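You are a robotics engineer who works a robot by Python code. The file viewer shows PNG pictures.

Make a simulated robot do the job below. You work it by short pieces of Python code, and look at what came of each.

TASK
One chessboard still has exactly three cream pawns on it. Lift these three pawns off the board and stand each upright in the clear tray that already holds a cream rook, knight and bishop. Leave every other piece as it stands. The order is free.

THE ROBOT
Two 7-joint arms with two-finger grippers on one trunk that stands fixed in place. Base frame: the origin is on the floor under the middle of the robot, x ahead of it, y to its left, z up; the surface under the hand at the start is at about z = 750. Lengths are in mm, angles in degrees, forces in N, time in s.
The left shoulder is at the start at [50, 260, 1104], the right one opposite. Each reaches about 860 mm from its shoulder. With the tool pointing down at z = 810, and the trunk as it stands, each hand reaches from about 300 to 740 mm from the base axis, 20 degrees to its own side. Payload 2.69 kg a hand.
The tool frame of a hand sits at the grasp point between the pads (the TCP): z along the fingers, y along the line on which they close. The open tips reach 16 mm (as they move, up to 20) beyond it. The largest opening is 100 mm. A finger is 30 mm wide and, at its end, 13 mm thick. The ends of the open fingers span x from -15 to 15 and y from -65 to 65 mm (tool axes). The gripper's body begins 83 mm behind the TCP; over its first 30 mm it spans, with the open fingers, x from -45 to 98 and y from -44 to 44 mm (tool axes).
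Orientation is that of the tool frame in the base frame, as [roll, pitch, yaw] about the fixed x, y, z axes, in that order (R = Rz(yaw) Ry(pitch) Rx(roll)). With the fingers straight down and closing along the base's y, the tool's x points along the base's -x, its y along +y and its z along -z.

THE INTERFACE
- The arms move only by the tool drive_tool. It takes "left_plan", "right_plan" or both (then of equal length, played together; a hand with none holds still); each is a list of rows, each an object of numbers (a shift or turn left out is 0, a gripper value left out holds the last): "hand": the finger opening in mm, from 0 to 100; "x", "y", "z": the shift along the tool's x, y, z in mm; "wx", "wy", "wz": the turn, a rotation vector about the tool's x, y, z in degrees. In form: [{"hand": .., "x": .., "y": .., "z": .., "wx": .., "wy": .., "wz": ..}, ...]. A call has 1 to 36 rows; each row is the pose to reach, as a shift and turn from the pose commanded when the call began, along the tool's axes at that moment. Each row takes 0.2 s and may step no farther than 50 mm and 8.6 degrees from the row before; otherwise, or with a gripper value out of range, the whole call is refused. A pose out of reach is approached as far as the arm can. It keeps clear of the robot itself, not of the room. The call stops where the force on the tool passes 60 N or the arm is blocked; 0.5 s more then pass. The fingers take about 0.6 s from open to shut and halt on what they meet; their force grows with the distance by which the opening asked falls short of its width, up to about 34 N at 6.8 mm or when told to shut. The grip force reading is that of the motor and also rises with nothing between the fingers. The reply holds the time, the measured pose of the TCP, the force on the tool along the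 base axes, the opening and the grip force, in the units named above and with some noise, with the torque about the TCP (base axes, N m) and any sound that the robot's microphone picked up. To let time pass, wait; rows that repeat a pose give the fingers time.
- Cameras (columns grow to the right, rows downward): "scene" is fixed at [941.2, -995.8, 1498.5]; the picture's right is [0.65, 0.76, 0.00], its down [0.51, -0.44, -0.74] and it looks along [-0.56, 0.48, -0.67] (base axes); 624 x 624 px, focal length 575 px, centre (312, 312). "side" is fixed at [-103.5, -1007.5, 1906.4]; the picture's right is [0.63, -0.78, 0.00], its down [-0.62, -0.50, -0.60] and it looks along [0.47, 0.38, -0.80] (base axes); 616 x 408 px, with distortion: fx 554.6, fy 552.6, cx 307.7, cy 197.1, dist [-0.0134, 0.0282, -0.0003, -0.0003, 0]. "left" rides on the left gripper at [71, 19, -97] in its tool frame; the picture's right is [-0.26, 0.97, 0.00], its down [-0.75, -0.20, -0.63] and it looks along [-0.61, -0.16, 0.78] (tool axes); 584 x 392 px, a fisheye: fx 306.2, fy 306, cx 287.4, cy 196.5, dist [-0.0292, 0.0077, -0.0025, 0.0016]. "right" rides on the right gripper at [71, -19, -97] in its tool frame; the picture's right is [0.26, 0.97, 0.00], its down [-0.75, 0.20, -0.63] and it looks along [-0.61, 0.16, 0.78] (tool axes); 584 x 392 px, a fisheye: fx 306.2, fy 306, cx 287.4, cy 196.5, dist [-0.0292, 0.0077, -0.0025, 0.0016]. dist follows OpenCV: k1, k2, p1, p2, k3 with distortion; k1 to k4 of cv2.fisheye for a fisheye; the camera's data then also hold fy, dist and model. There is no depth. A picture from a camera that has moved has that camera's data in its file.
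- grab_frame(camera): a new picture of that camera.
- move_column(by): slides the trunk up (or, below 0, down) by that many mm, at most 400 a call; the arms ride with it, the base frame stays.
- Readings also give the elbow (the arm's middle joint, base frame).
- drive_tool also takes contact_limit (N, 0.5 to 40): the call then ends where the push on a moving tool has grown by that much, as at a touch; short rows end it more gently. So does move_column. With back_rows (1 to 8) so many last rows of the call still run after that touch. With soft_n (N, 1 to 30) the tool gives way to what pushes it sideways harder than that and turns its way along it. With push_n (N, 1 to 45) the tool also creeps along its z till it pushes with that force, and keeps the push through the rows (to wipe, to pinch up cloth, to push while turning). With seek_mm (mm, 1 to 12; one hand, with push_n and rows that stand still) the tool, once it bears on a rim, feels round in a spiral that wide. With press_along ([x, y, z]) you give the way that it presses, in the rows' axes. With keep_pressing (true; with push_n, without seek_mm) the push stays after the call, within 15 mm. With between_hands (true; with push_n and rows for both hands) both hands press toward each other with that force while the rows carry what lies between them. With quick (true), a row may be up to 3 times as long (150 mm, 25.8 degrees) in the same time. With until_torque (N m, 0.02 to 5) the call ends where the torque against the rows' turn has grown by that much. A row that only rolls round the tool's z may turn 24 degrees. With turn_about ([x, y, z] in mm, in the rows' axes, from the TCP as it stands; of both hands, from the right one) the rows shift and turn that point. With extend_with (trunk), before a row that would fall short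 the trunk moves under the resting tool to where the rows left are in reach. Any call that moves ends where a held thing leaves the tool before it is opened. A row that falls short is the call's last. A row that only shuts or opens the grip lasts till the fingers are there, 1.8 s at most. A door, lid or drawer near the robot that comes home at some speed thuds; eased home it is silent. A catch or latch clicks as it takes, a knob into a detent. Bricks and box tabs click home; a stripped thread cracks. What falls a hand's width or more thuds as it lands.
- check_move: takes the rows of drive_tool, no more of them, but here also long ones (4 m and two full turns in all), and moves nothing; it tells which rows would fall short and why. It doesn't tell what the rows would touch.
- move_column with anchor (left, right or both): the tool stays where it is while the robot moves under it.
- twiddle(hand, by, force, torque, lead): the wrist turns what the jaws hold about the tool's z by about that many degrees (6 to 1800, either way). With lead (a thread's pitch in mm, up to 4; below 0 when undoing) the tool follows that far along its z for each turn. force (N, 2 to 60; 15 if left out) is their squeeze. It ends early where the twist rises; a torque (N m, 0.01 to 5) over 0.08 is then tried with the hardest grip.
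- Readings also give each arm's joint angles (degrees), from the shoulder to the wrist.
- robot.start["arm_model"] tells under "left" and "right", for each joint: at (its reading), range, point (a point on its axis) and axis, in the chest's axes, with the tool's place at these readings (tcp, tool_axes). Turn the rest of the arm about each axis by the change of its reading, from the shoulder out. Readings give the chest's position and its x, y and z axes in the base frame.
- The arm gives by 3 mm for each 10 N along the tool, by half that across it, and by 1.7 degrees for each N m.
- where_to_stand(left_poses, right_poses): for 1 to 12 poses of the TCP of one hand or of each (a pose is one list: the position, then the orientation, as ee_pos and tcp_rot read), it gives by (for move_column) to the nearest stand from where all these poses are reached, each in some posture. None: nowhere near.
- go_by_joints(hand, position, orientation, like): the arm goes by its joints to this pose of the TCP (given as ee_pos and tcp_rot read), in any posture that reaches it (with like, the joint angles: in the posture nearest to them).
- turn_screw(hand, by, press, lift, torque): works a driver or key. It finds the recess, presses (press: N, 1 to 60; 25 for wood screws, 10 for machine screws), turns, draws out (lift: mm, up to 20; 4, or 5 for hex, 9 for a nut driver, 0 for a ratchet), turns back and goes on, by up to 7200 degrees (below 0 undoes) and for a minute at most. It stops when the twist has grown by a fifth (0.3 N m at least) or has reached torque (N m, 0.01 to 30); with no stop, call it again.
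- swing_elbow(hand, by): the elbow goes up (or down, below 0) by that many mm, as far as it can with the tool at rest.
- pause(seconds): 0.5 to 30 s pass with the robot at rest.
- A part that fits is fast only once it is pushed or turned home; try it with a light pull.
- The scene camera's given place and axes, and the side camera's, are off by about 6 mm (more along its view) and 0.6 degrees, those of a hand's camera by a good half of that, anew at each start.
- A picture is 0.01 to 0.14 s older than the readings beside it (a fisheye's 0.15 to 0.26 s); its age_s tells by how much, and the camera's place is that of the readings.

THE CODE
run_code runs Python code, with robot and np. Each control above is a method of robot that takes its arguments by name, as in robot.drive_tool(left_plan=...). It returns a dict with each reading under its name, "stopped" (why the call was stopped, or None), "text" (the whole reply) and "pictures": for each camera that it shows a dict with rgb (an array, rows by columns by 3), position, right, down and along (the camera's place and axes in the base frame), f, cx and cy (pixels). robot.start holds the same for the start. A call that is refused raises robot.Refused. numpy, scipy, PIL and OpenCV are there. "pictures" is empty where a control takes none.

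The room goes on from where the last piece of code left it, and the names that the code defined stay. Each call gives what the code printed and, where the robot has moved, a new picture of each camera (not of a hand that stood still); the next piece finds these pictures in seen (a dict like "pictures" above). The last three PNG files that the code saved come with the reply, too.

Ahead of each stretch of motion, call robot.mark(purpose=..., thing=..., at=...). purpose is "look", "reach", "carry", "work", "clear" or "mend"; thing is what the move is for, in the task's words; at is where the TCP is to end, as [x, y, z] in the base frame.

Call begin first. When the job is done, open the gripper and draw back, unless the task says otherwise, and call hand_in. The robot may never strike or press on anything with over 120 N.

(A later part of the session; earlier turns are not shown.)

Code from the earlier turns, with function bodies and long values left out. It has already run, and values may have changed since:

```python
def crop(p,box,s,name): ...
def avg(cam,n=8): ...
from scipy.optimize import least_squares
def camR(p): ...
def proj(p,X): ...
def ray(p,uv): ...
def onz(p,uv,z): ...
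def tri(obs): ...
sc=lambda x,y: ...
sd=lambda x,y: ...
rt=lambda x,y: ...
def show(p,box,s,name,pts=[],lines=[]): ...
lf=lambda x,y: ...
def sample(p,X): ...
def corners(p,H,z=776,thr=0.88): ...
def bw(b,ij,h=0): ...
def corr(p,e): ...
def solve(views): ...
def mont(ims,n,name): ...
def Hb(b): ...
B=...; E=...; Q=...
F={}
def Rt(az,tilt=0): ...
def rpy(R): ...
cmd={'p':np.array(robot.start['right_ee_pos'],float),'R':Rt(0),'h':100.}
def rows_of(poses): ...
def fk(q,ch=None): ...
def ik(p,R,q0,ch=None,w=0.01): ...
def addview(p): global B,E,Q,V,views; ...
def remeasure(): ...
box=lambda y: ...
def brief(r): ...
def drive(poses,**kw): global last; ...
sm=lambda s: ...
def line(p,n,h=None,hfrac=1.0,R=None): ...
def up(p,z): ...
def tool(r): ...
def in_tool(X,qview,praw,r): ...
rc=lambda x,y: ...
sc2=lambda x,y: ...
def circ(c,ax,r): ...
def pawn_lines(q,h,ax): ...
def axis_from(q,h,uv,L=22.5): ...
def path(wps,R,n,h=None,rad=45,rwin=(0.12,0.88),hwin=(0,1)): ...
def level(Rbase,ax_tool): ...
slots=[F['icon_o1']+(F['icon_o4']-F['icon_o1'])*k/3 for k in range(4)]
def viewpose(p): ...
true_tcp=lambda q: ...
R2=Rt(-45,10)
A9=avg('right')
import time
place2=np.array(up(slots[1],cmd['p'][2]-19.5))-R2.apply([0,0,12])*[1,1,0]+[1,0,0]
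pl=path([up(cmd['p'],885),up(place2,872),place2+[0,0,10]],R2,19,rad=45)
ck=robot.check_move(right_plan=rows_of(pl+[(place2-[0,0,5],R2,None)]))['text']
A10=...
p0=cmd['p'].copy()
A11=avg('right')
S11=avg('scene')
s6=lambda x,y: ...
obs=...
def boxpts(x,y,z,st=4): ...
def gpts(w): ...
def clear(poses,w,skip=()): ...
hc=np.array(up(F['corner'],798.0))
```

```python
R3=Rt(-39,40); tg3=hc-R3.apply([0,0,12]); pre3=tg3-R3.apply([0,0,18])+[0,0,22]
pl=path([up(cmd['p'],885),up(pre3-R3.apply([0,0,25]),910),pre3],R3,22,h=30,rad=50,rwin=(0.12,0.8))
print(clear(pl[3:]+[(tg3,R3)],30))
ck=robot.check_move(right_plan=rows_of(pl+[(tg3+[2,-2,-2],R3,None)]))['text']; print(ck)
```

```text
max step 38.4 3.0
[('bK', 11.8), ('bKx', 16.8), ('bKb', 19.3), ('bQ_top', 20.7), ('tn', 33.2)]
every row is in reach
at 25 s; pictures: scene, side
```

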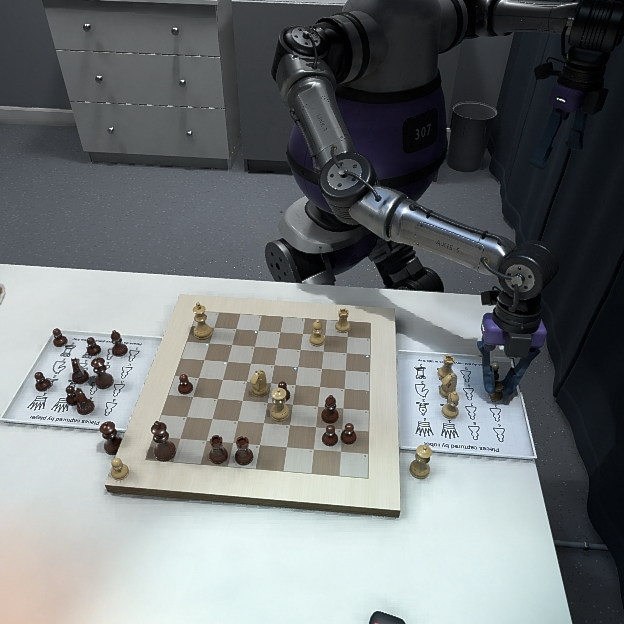

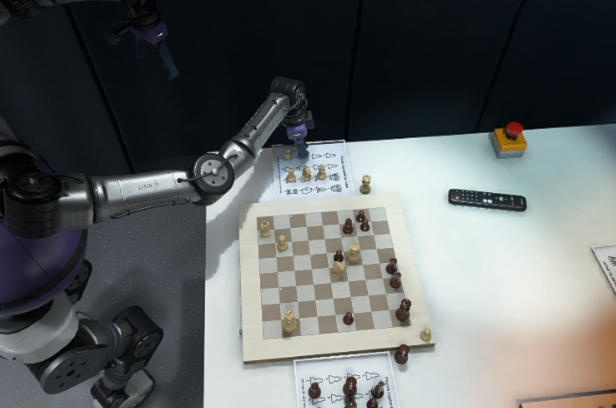

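```python
robot.mark(purpose='clear',thing='second cream pawn',at=up(cmd['p'].round(1).tolist(),840))
r=drive([(cmd['p'],R2,h) for h in (17,24,30)])
if r['right_gripper_width']>26:
    robot.mark(purpose='reach',thing='third cream pawn on the corner of the board',at=tg3.round(1).tolist())
    r=drive([(p,R,30) for p,R,h in pl])
    time.sleep(0.3)
    A12=avg('right'); S12=avg('scene'); D12=avg('side')
    crop(A12,(170,60,410,280),5,'a.png'); crop(S12,(40,340,220,510),6,'b.png'); crop(D12,(340,260,460,380),8,'c.png')
```

```text
{'stopped': None, 't': 26.1, 'right_ee_pos': [681.0, -356.1, 788.2], 'right_tcp_rot': [180.0, 10.2, 135.0], 'right_force': [-0.2, 0.5, -0.5], 'right_gripper_width': 30.1, 'right_grasp_force': 0.0, 'right_joint angles': [67.2, 24.2, -54.5, 43.1, 49.0, -85.6, 57.1], 'right_elbow': [338.1, -378.2, 992.4], 'chest position': [0.8, -0.4, 1103.5]}
["right joints allow a turn about the tool's z of: [120.0, -230.0]"]
{'stopped': None, 't': 30.9, 'right_ee_pos': [422.8, -891.5, 844.0], 'right_tcp_rot': [179.9, 39.9, 140.9], 'right_force': [1.2, -0.3, -0.8], 'right_gripper_width': 30.1, 'right_grasp_force': 0.1, 'right_joint angles': [36.3, 81.2, -44.6, 42.6, 93.9, -39.6, -4.1], 'right_elbow': [100.9, -584.0, 1060.1], 'chest position': [0.8, -0.4, 1103.4]}
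["right joints allow a turn about the tool's z of: [170.0, -160.0]"]
at 31 s; pictures: scene, right, side, a.png, b.png, c.png
```

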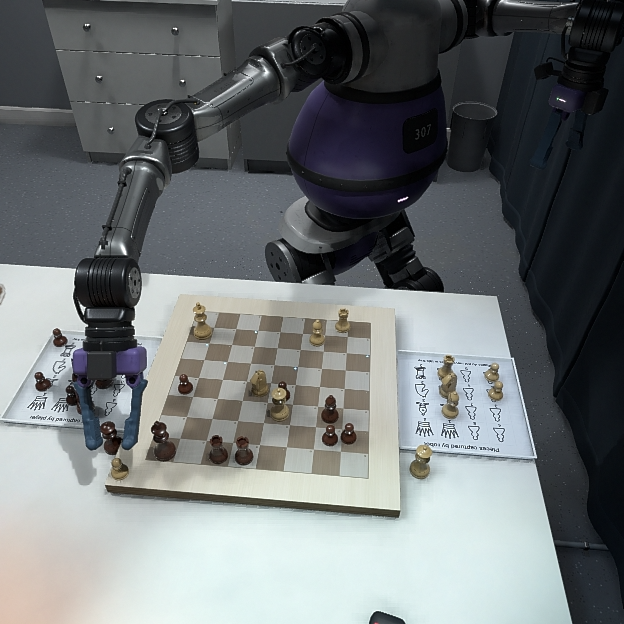

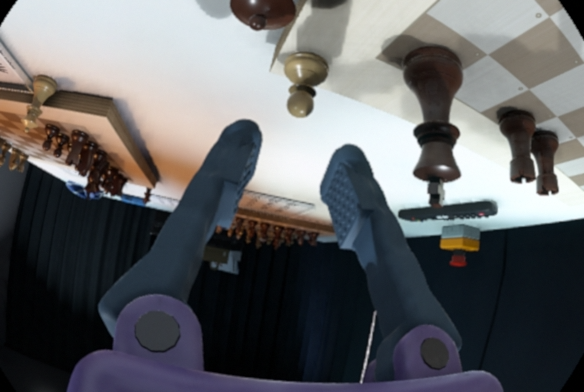

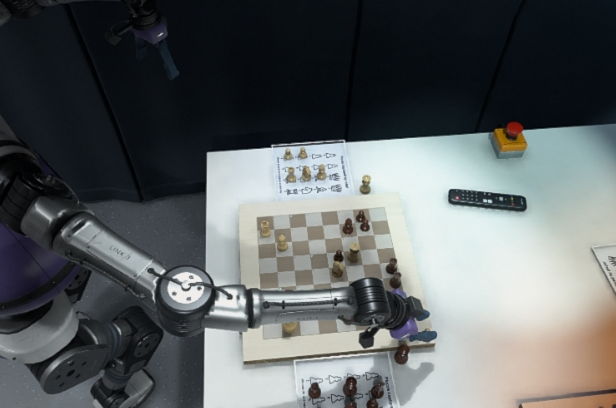

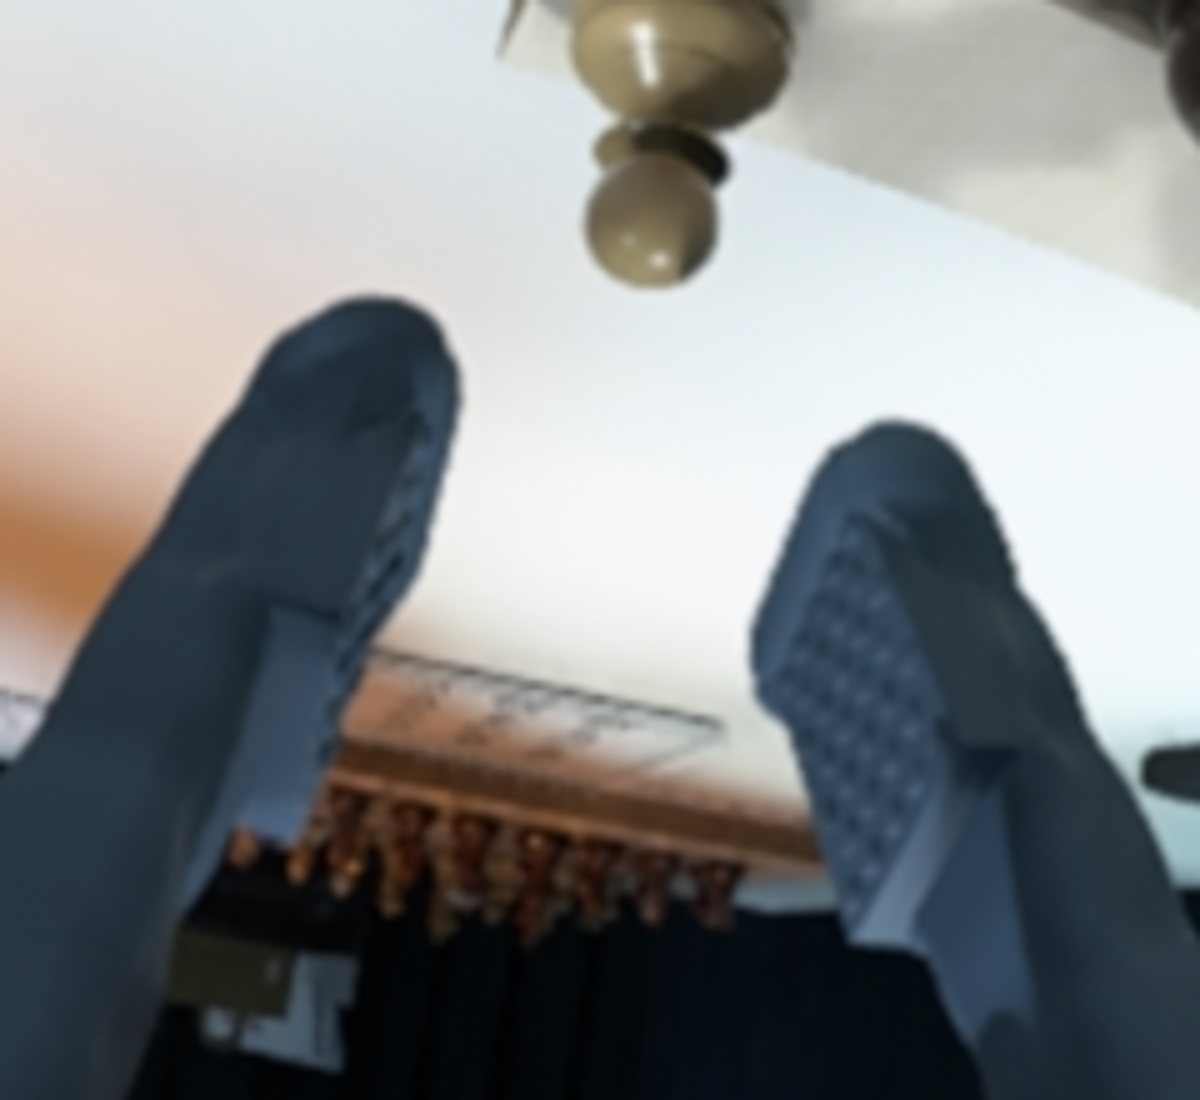

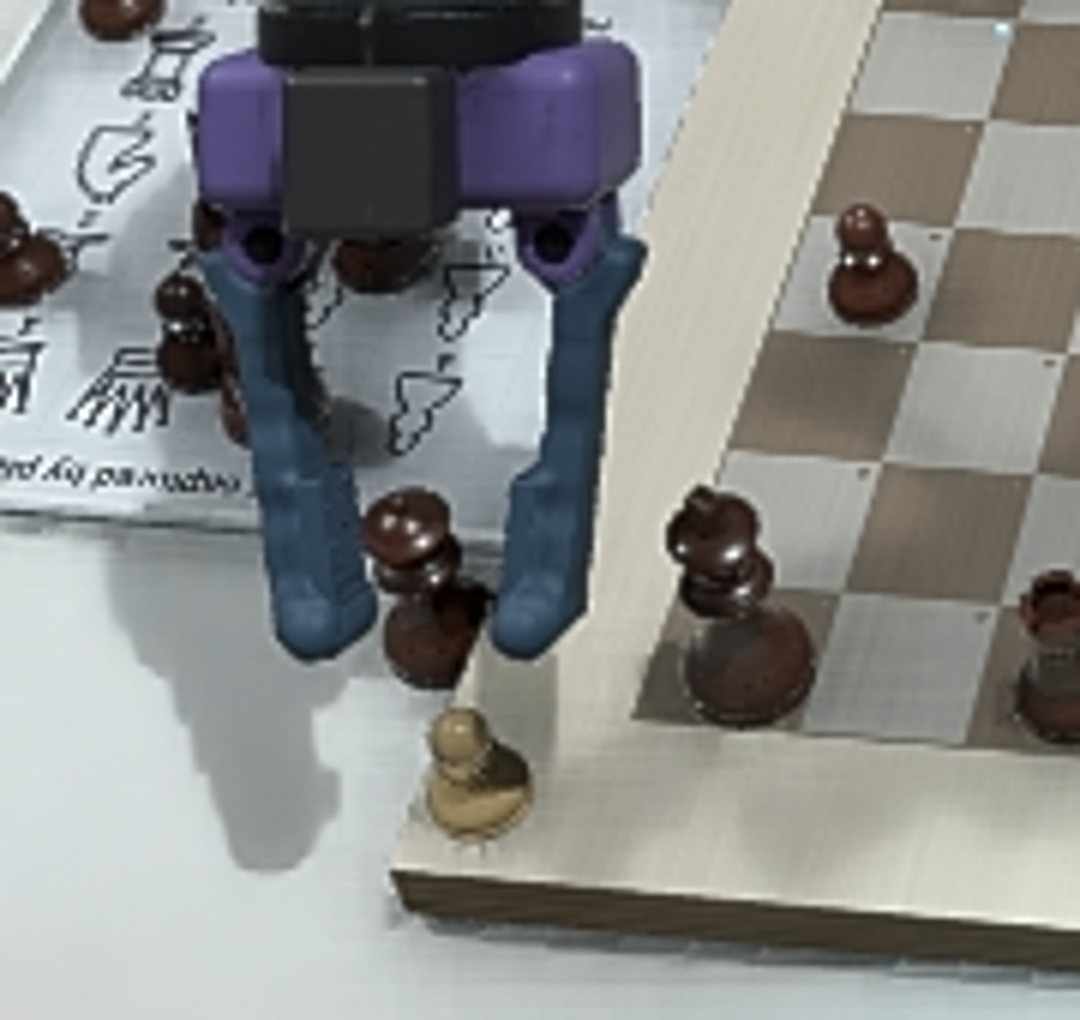

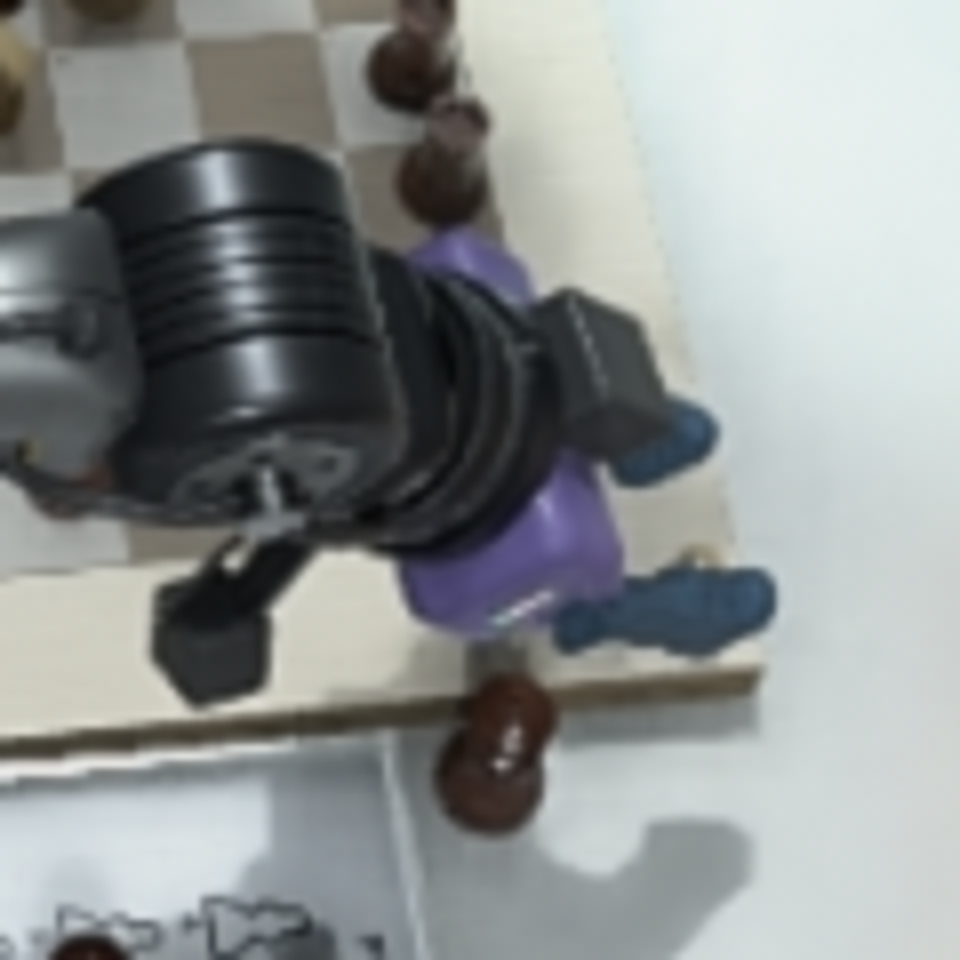

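```python
q12=corr(A12,E['right']); uvh=np.array([170+651.5/5,60+221.5/5])
print(proj(q12,hc),uvh,true_tcp(q12),cmd['p'])
pts3=[hc,F['bK_top'],bw(B,[(8,8)])[0]]; uvs=[uvh,np.array([437,208]),np.array([379,57.5])]; sg=[.4,3,1.5]
s=least_squares(lambda e:np.r_[np.concatenate([(proj(corr(q12,e),X)[0]-u)/w for X,u,w in zip(pts3,uvs,sg)]),e/np.array([1.5,1.5,1.5,.15,.15,.15])],np.zeros(6))
q12b=corr(q12,s.x); print(s.fun.round(1),true_tcp(q12b))
q9=viewpose(A9); h9=tri([(q9,np.array([294,169.6])),(Q['scene'],np.array([165+46.0,300+52.2]))])[0]
ref=R2.inv().apply(h9-true_tcp(q9)); print('held head in tool',ref,h9)
now=R3.inv().apply(hc-true_tcp(q12b)); print('now',now)
goal=cmd['p']+R3.apply(now-np.array([0.5,ref[1],12.0])); print(goal,tg3)
print(clear([(p+true_tcp(q12b)-cmd['p'],R) for p,R,h in line(goal,6)],30)); print(robot.check_move(right_plan=rows_of(line(goal,6)))['text'])
```

```text
[[299.15934509 103.90010793]] [300.3 104.3] [ 423.74316689 -891.17804784  843.00856433] [ 423.31380615 -891.8644195   842.98133329]
[ 0.   0.5  0.6 -1.4 -0.6 -1.  -0.3 -0.3  0.2  0.1  0.   0.4] [ 423.65383427 -891.78687012  842.63571132]
24 corners [-1.5 -0.8 -1.6]
held head in tool [-1.49181377 -0.14652958 10.03619412] [ 341.6 -687.1  797.8]
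now [14.08420869 -0.27425381 46.4497286 ]
[ 432.35537257 -899.35048601  807.8595491 ] [ 432.30552246 -899.1457678   807.19253332]
[('bK', 11.6), ('bKx', 16.7), ('bKb', 19.5), ('bQ_top', 21.2), ('tn', 33.4)]
every row is in reach
at 31 s; pictures: scene, side
```

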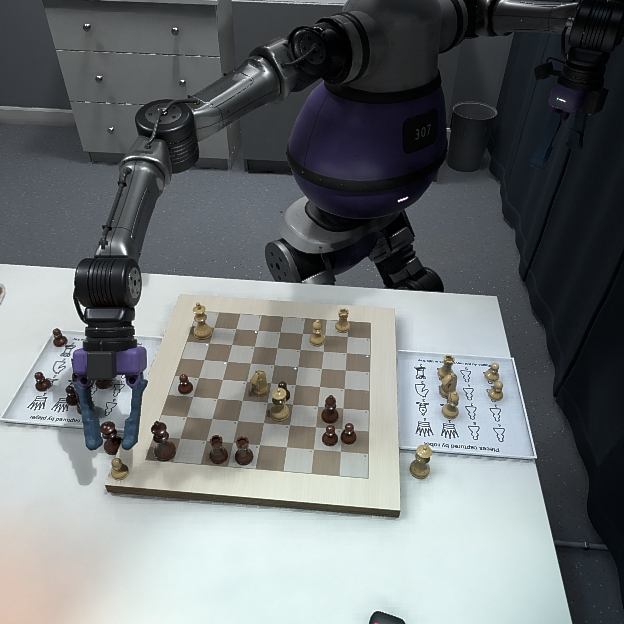

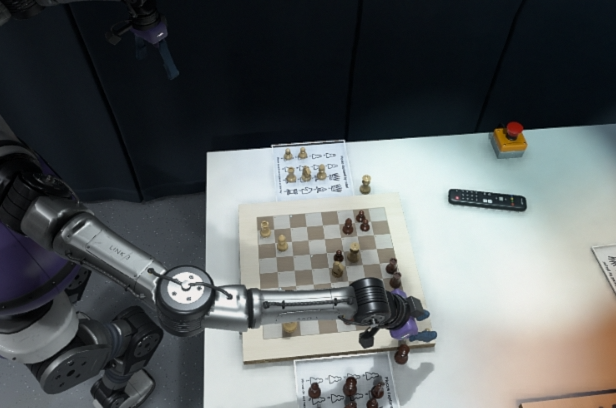

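```python
goal=cmd['p']+R3.apply(now-np.array([0.0,ref[1],11.3]))
r=drive(line(goal,6,27))
time.sleep(0.25)
A13=avg('right'); S13=avg('scene')
mont([show(p,(230,100,370,240),5,None,[(294,169.6)]) for p in (A9,A13)],2,'a.png'); crop(S13,(70,390,190,510),8,'b.png')
```

```text
{'stopped': None, 't': 32.6, 'right_ee_pos': [433.0, -898.5, 808.5], 'right_tcp_rot': [179.7, 39.9, 140.8], 'right_force': [-1.1, 0.3, -0.2], 'right_gripper_width': 27.0, 'right_grasp_force': 0.1, 'right_joint angles': [43.4, 73.6, -48.4, 30.4, 96.0, -38.7, -13.3], 'right_elbow': [130.3, -570.8, 1033.8], 'chest position': [0.8, -0.4, 1103.0]}
["right joints allow a turn about the tool's z of: [180.0, -160.0]"]
at 33 s; pictures: scene, right, side, a.png, b.png
```

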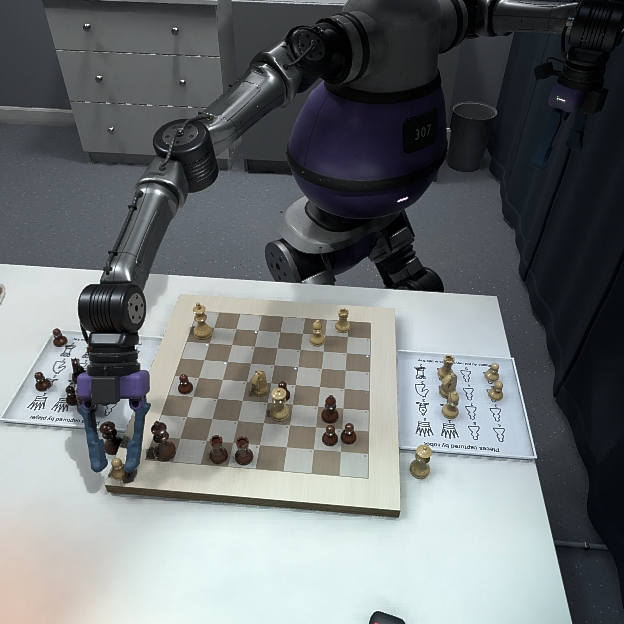

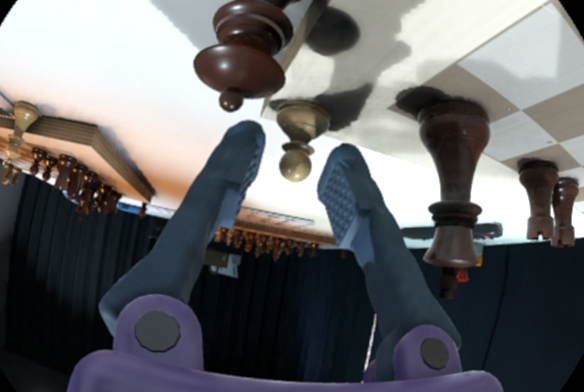

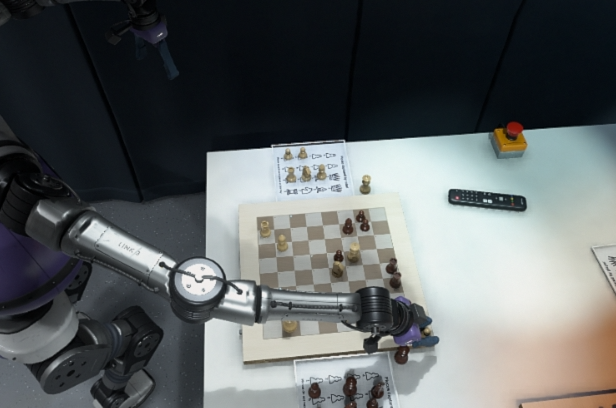

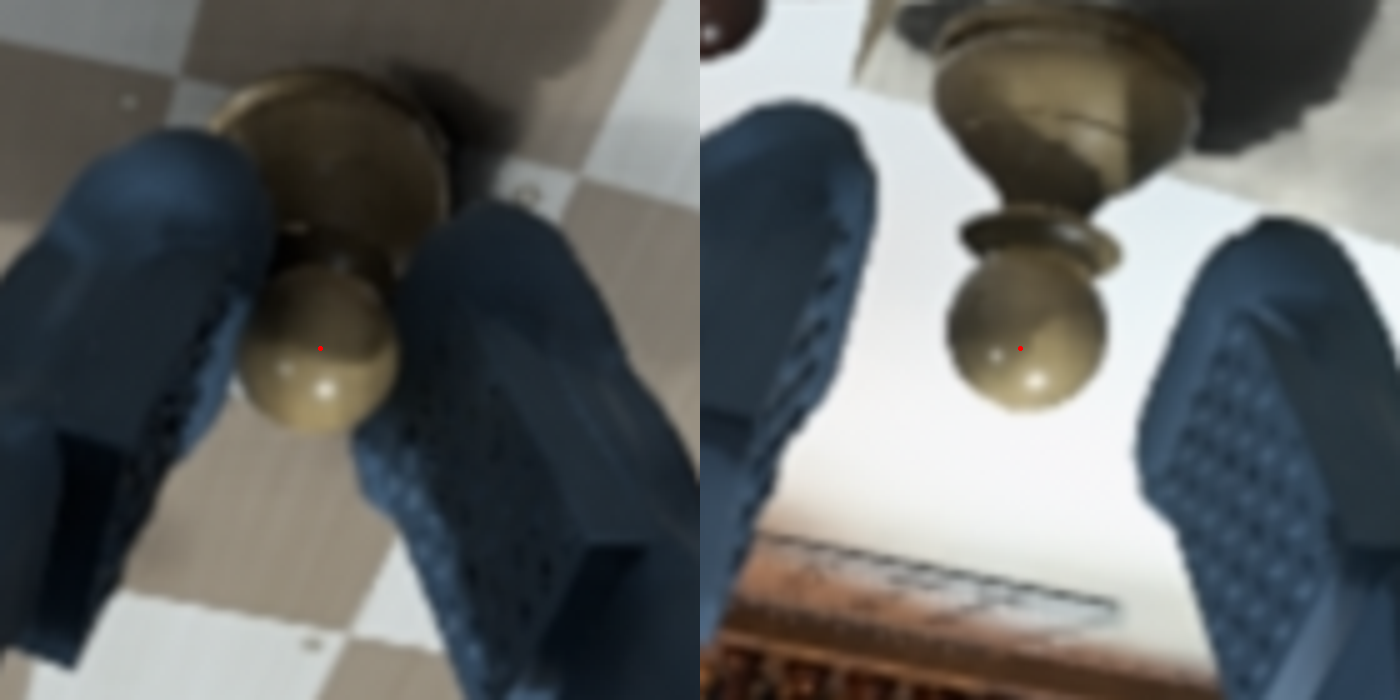

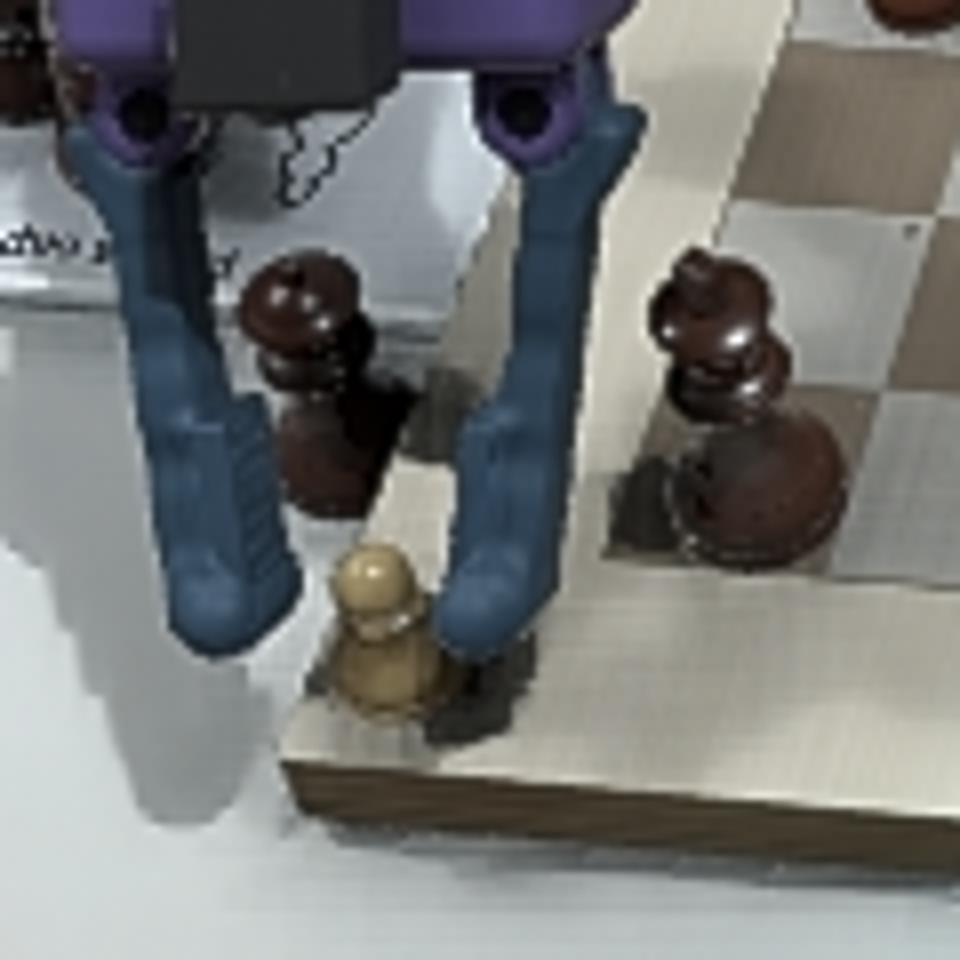

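```python
r=drive([(cmd['p'],R3,h) for h in (22,17,12,7,7)])
A14=avg('right'); S14=avg('scene')
mont([show(p,(230,90,370,230),5,None,[(294,169.6)]) for p in (A13,A14)],2,'a.png'); crop(S14,(70,390,190,510),8,'b.png')
R4=Rt(-45,40)
place3=np.array(up(slots[2],cmd['p'][2]-20.3))-R4.apply([0,0,11.3])*[1,1,0]+[0.5,0,0]
pl=path([up(cmd['p']+[-18,8,0],915),up(place3,880),place3+[0,0,10]],R4,23,rad=40,rwin=(0.3,0.85))
print(clear(pl+[(place3,R4)],15))
for k,(c,top,rad) in obs.items():
    d=min(np.hypot(max(0,np.linalg.norm((p+R.apply([0,0,11.3]))[:2]-c)-rad-12),max(0,p[2]-36-top)) for p,R,h in pl)
    if d<40: print(k,round(d))
print(robot.check_move(right_plan=rows_of(pl+[(place3-[0,0,5],R4,None)]))['text'])
```

```text
{'stopped': None, 't': 34.3, 'right_ee_pos': [433.2, -898.5, 808.5], 'right_tcp_rot': [179.7, 39.9, 140.8], 'right_force': [0.0, 0.3, 0.4], 'right_gripper_width': 12.7, 'right_grasp_force': 18.8, 'right_joint angles': [43.4, 73.6, -48.4, 30.4, 96.0, -38.7, -13.3], 'right_elbow': [135.3, -570.7, 1032.3], 'chest position': [0.8, -0.4, 1103.0]}
["right joints allow a turn about the tool's z of: [180.0, -160.0]"]
max step 38.0 0.7
[('s2', 12.9), ('bK', 14.6), ('bKx', 19.0), ('bQ_top', 24.4), ('bKb', 27.0)]
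bQ_top 37
bK 39
bKx 28
bKb 39
bb 36
s2 20
every row is in reach
at 34 s; pictures: scene, right, side, a.png, b.png
```

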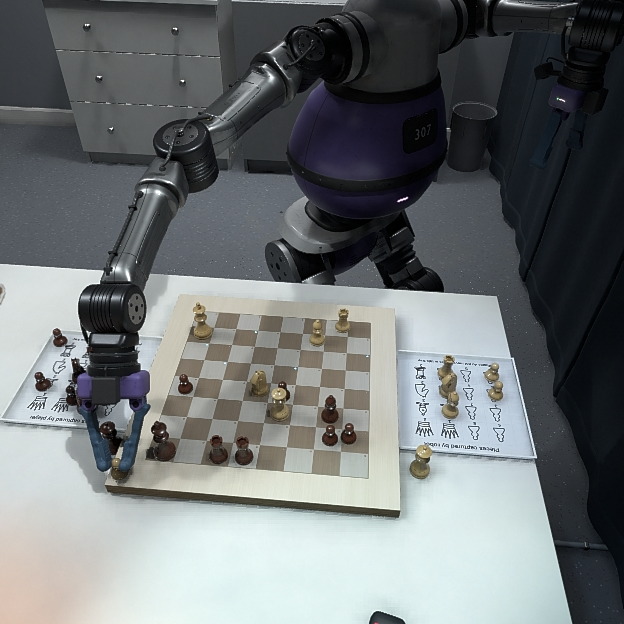

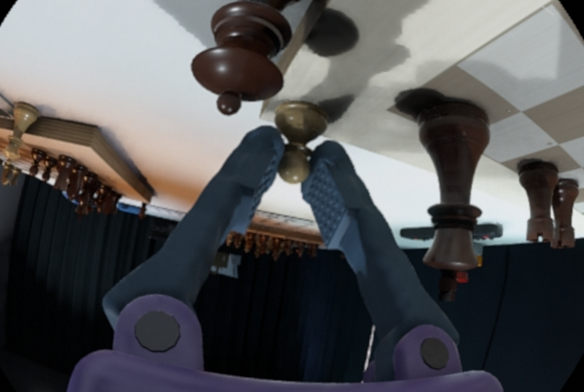

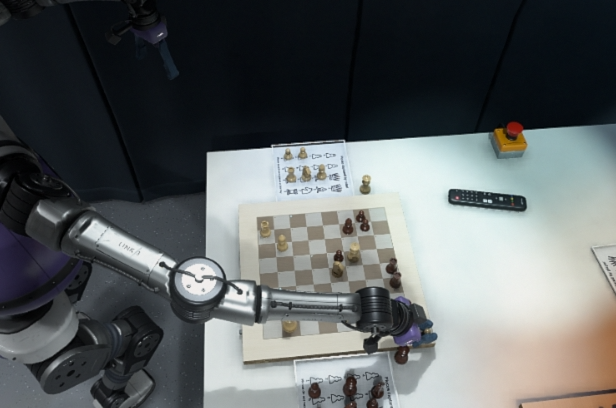

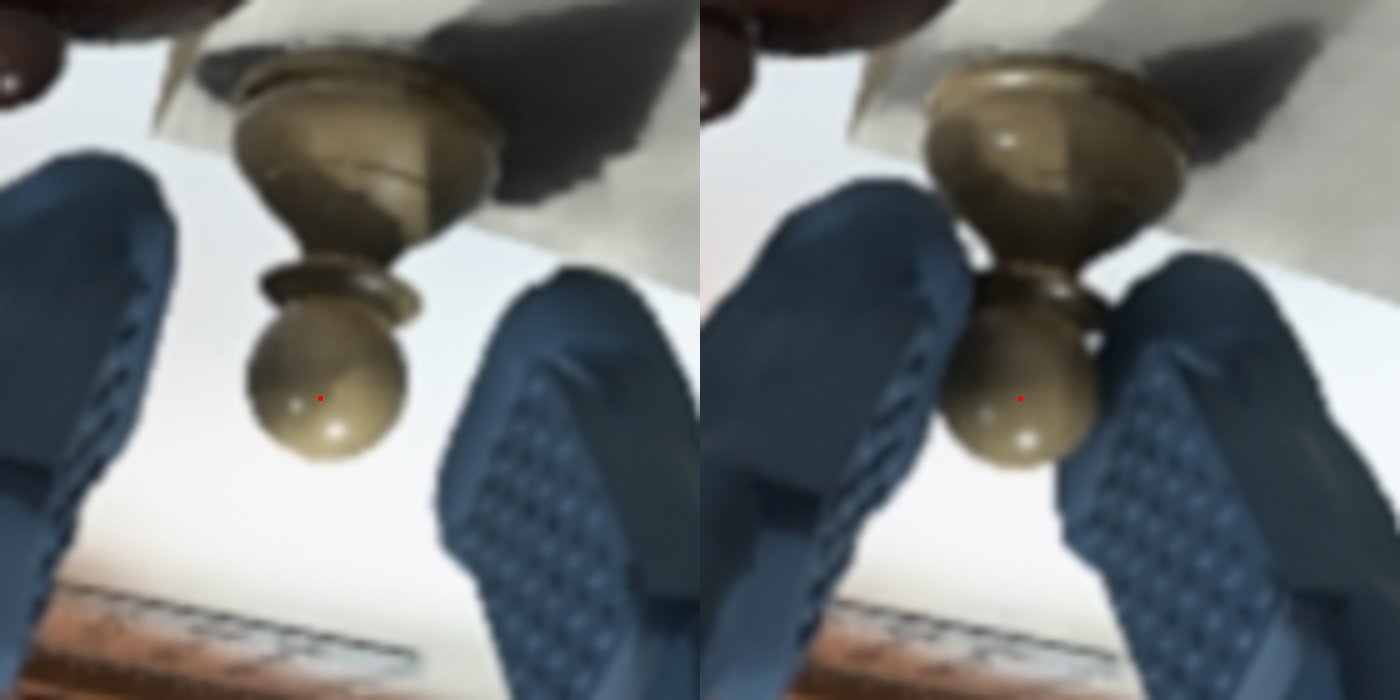

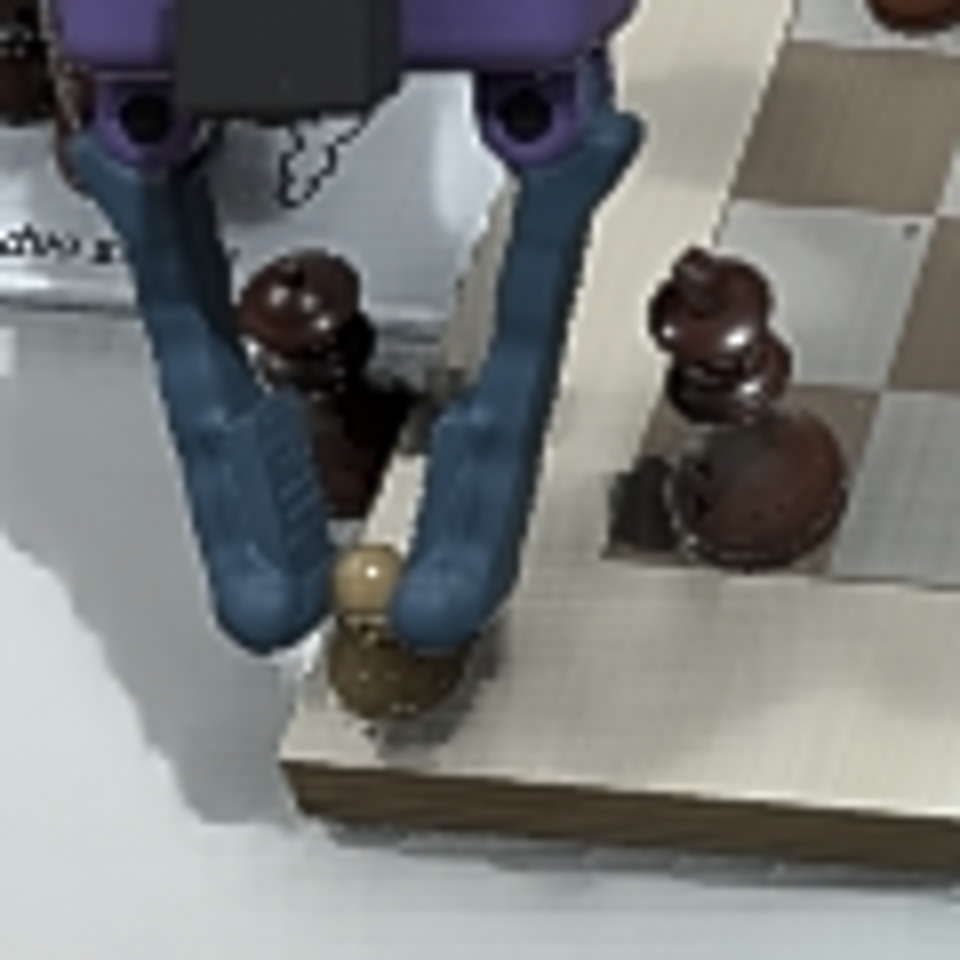

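```python
robot.mark(purpose='carry',thing='third cream pawn',at=place3.round(1).tolist())
r=drive(pl)
A15=avg('right'); S15=avg('scene')
mont([show(p,(230,90,370,230),5,None) for p in (A14,A15)],2,'a.png'); crop(S15,(440,340,540,440),10,'b.png')
```

```text
{'stopped': None, 't': 39.3, 'right_ee_pos': [704.7, -381.0, 798.6], 'right_tcp_rot': [180.0, 40.0, 135.3], 'right_force': [0.2, -0.4, 0.6], 'right_gripper_width': 12.7, 'right_grasp_force': 18.8, 'right_joint angles': [60.0, 28.7, -58.4, 60.5, 21.5, -76.9, 73.8], 'right_elbow': [312.9, -399.8, 963.3], 'chest position': [-0.7, -0.4, 1102.8]}
["right joints allow a turn about the tool's z of: [140.0, -270.0]"]
at 39 s; pictures: scene, right, side, a.png, b.png
```

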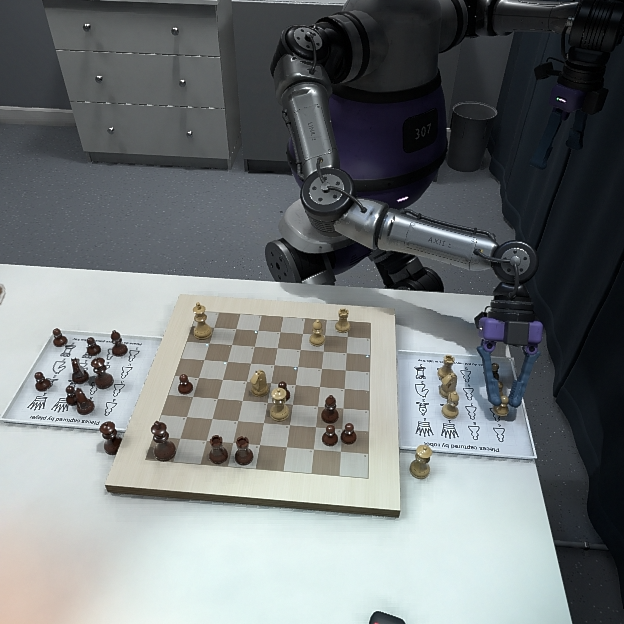

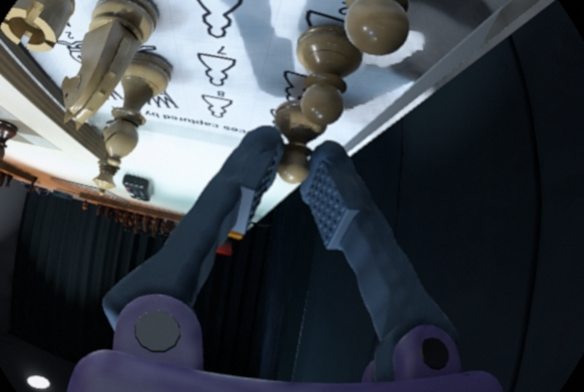

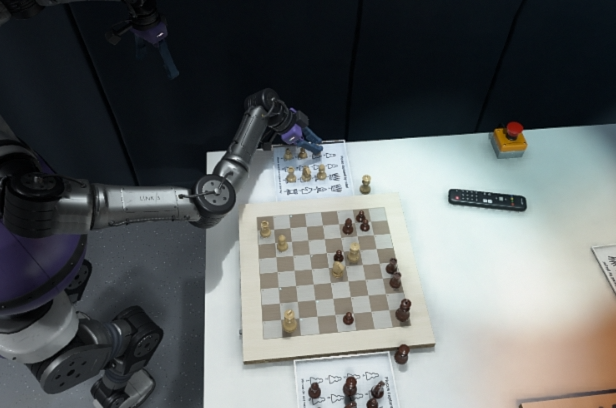

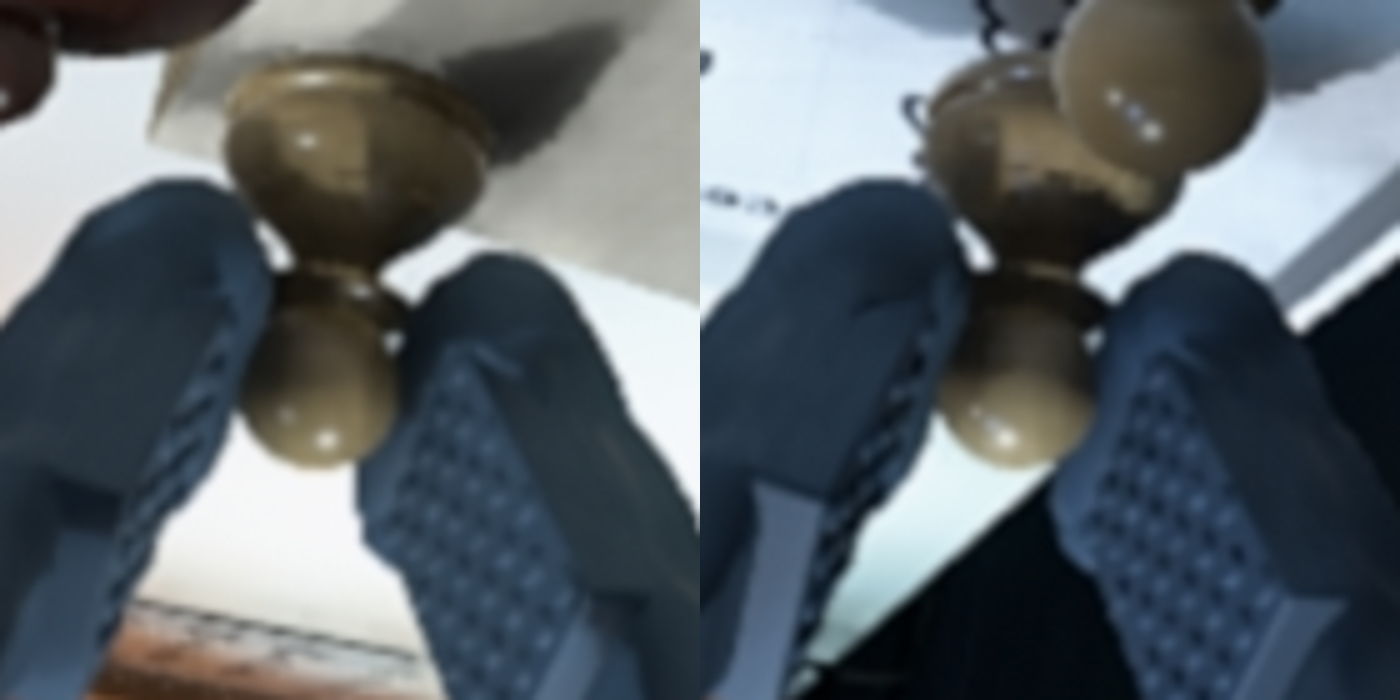

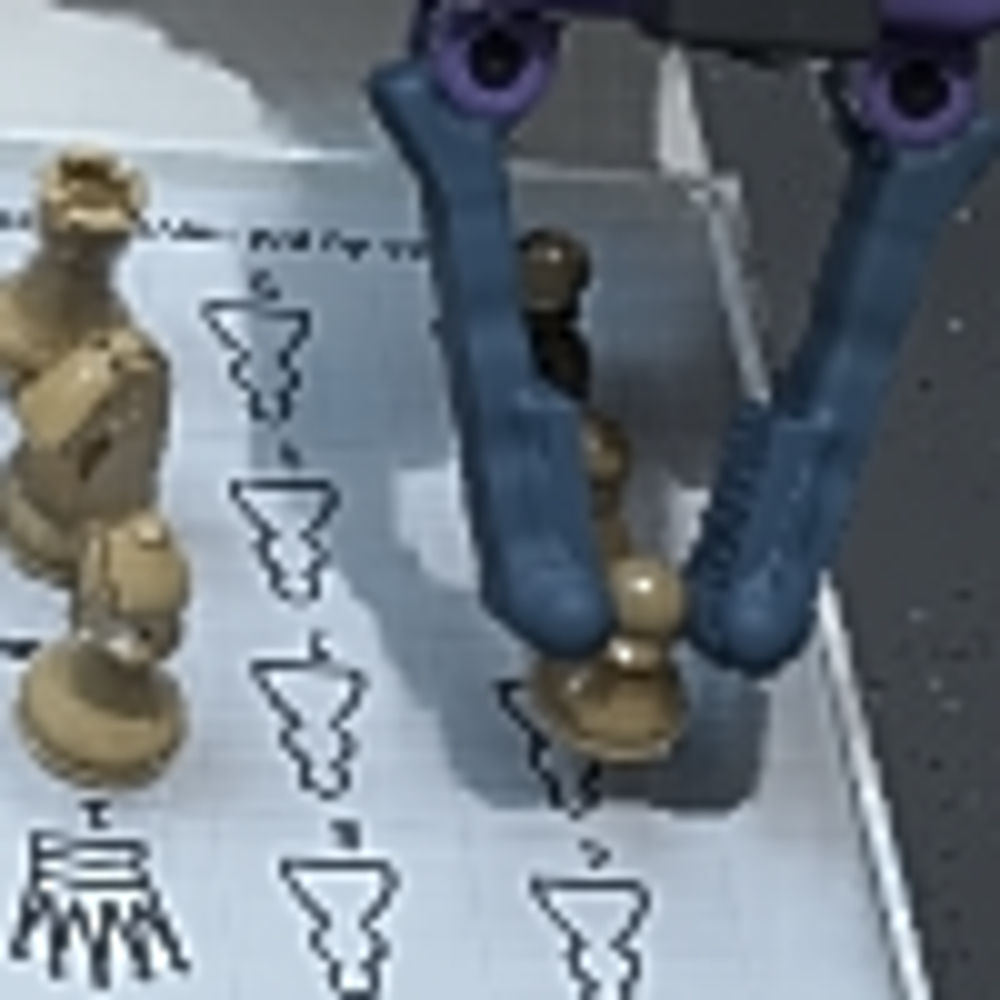

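```python
p0=cmd['p'].copy()
r=drive([(p0-[0,0,d],R4,None) for d in (3,5.5,7.5,9,10.5,12,13.5,15)],contact_limit=2.5)
A16=avg('right'); S16=avg('scene')
mont([show(p,(230,90,370,230),5,None) for p in (A15,A16)],2,'a.png'); crop(S16,(440,340,540,440),10,'b.png')
```

```text
{'stopped': "stopped in row 7 (right hand): the force on the tool changed by as much as was asked; the commanded pose now lies on the row's line, as far along as the tool got", 't': 41.3, 'right_ee_pos': [705.0, -380.5, 788.6], 'right_tcp_rot': [-180.0, 40.0, 135.2], 'right_force': [0.1, 0.4, 0.1], 'right_gripper_width': 12.7, 'right_grasp_force': 18.5, 'right_joint angles': [60.1, 28.8, -60.1, 59.7, 22.3, -75.7, 74.7], 'right_elbow': [314.7, -403.6, 965.1], 'chest position': [0.1, 0.0, 1102.5]}
["right joints allow a turn about the tool's z of: [140.0, -270.0]", "stopped in row 7 (right hand): the force on the tool changed by as much as was asked; the commanded pose now lies on the row's line, as far along as the tool got"]
at 41 s; pictures: scene, right, side, a.png, b.png
```

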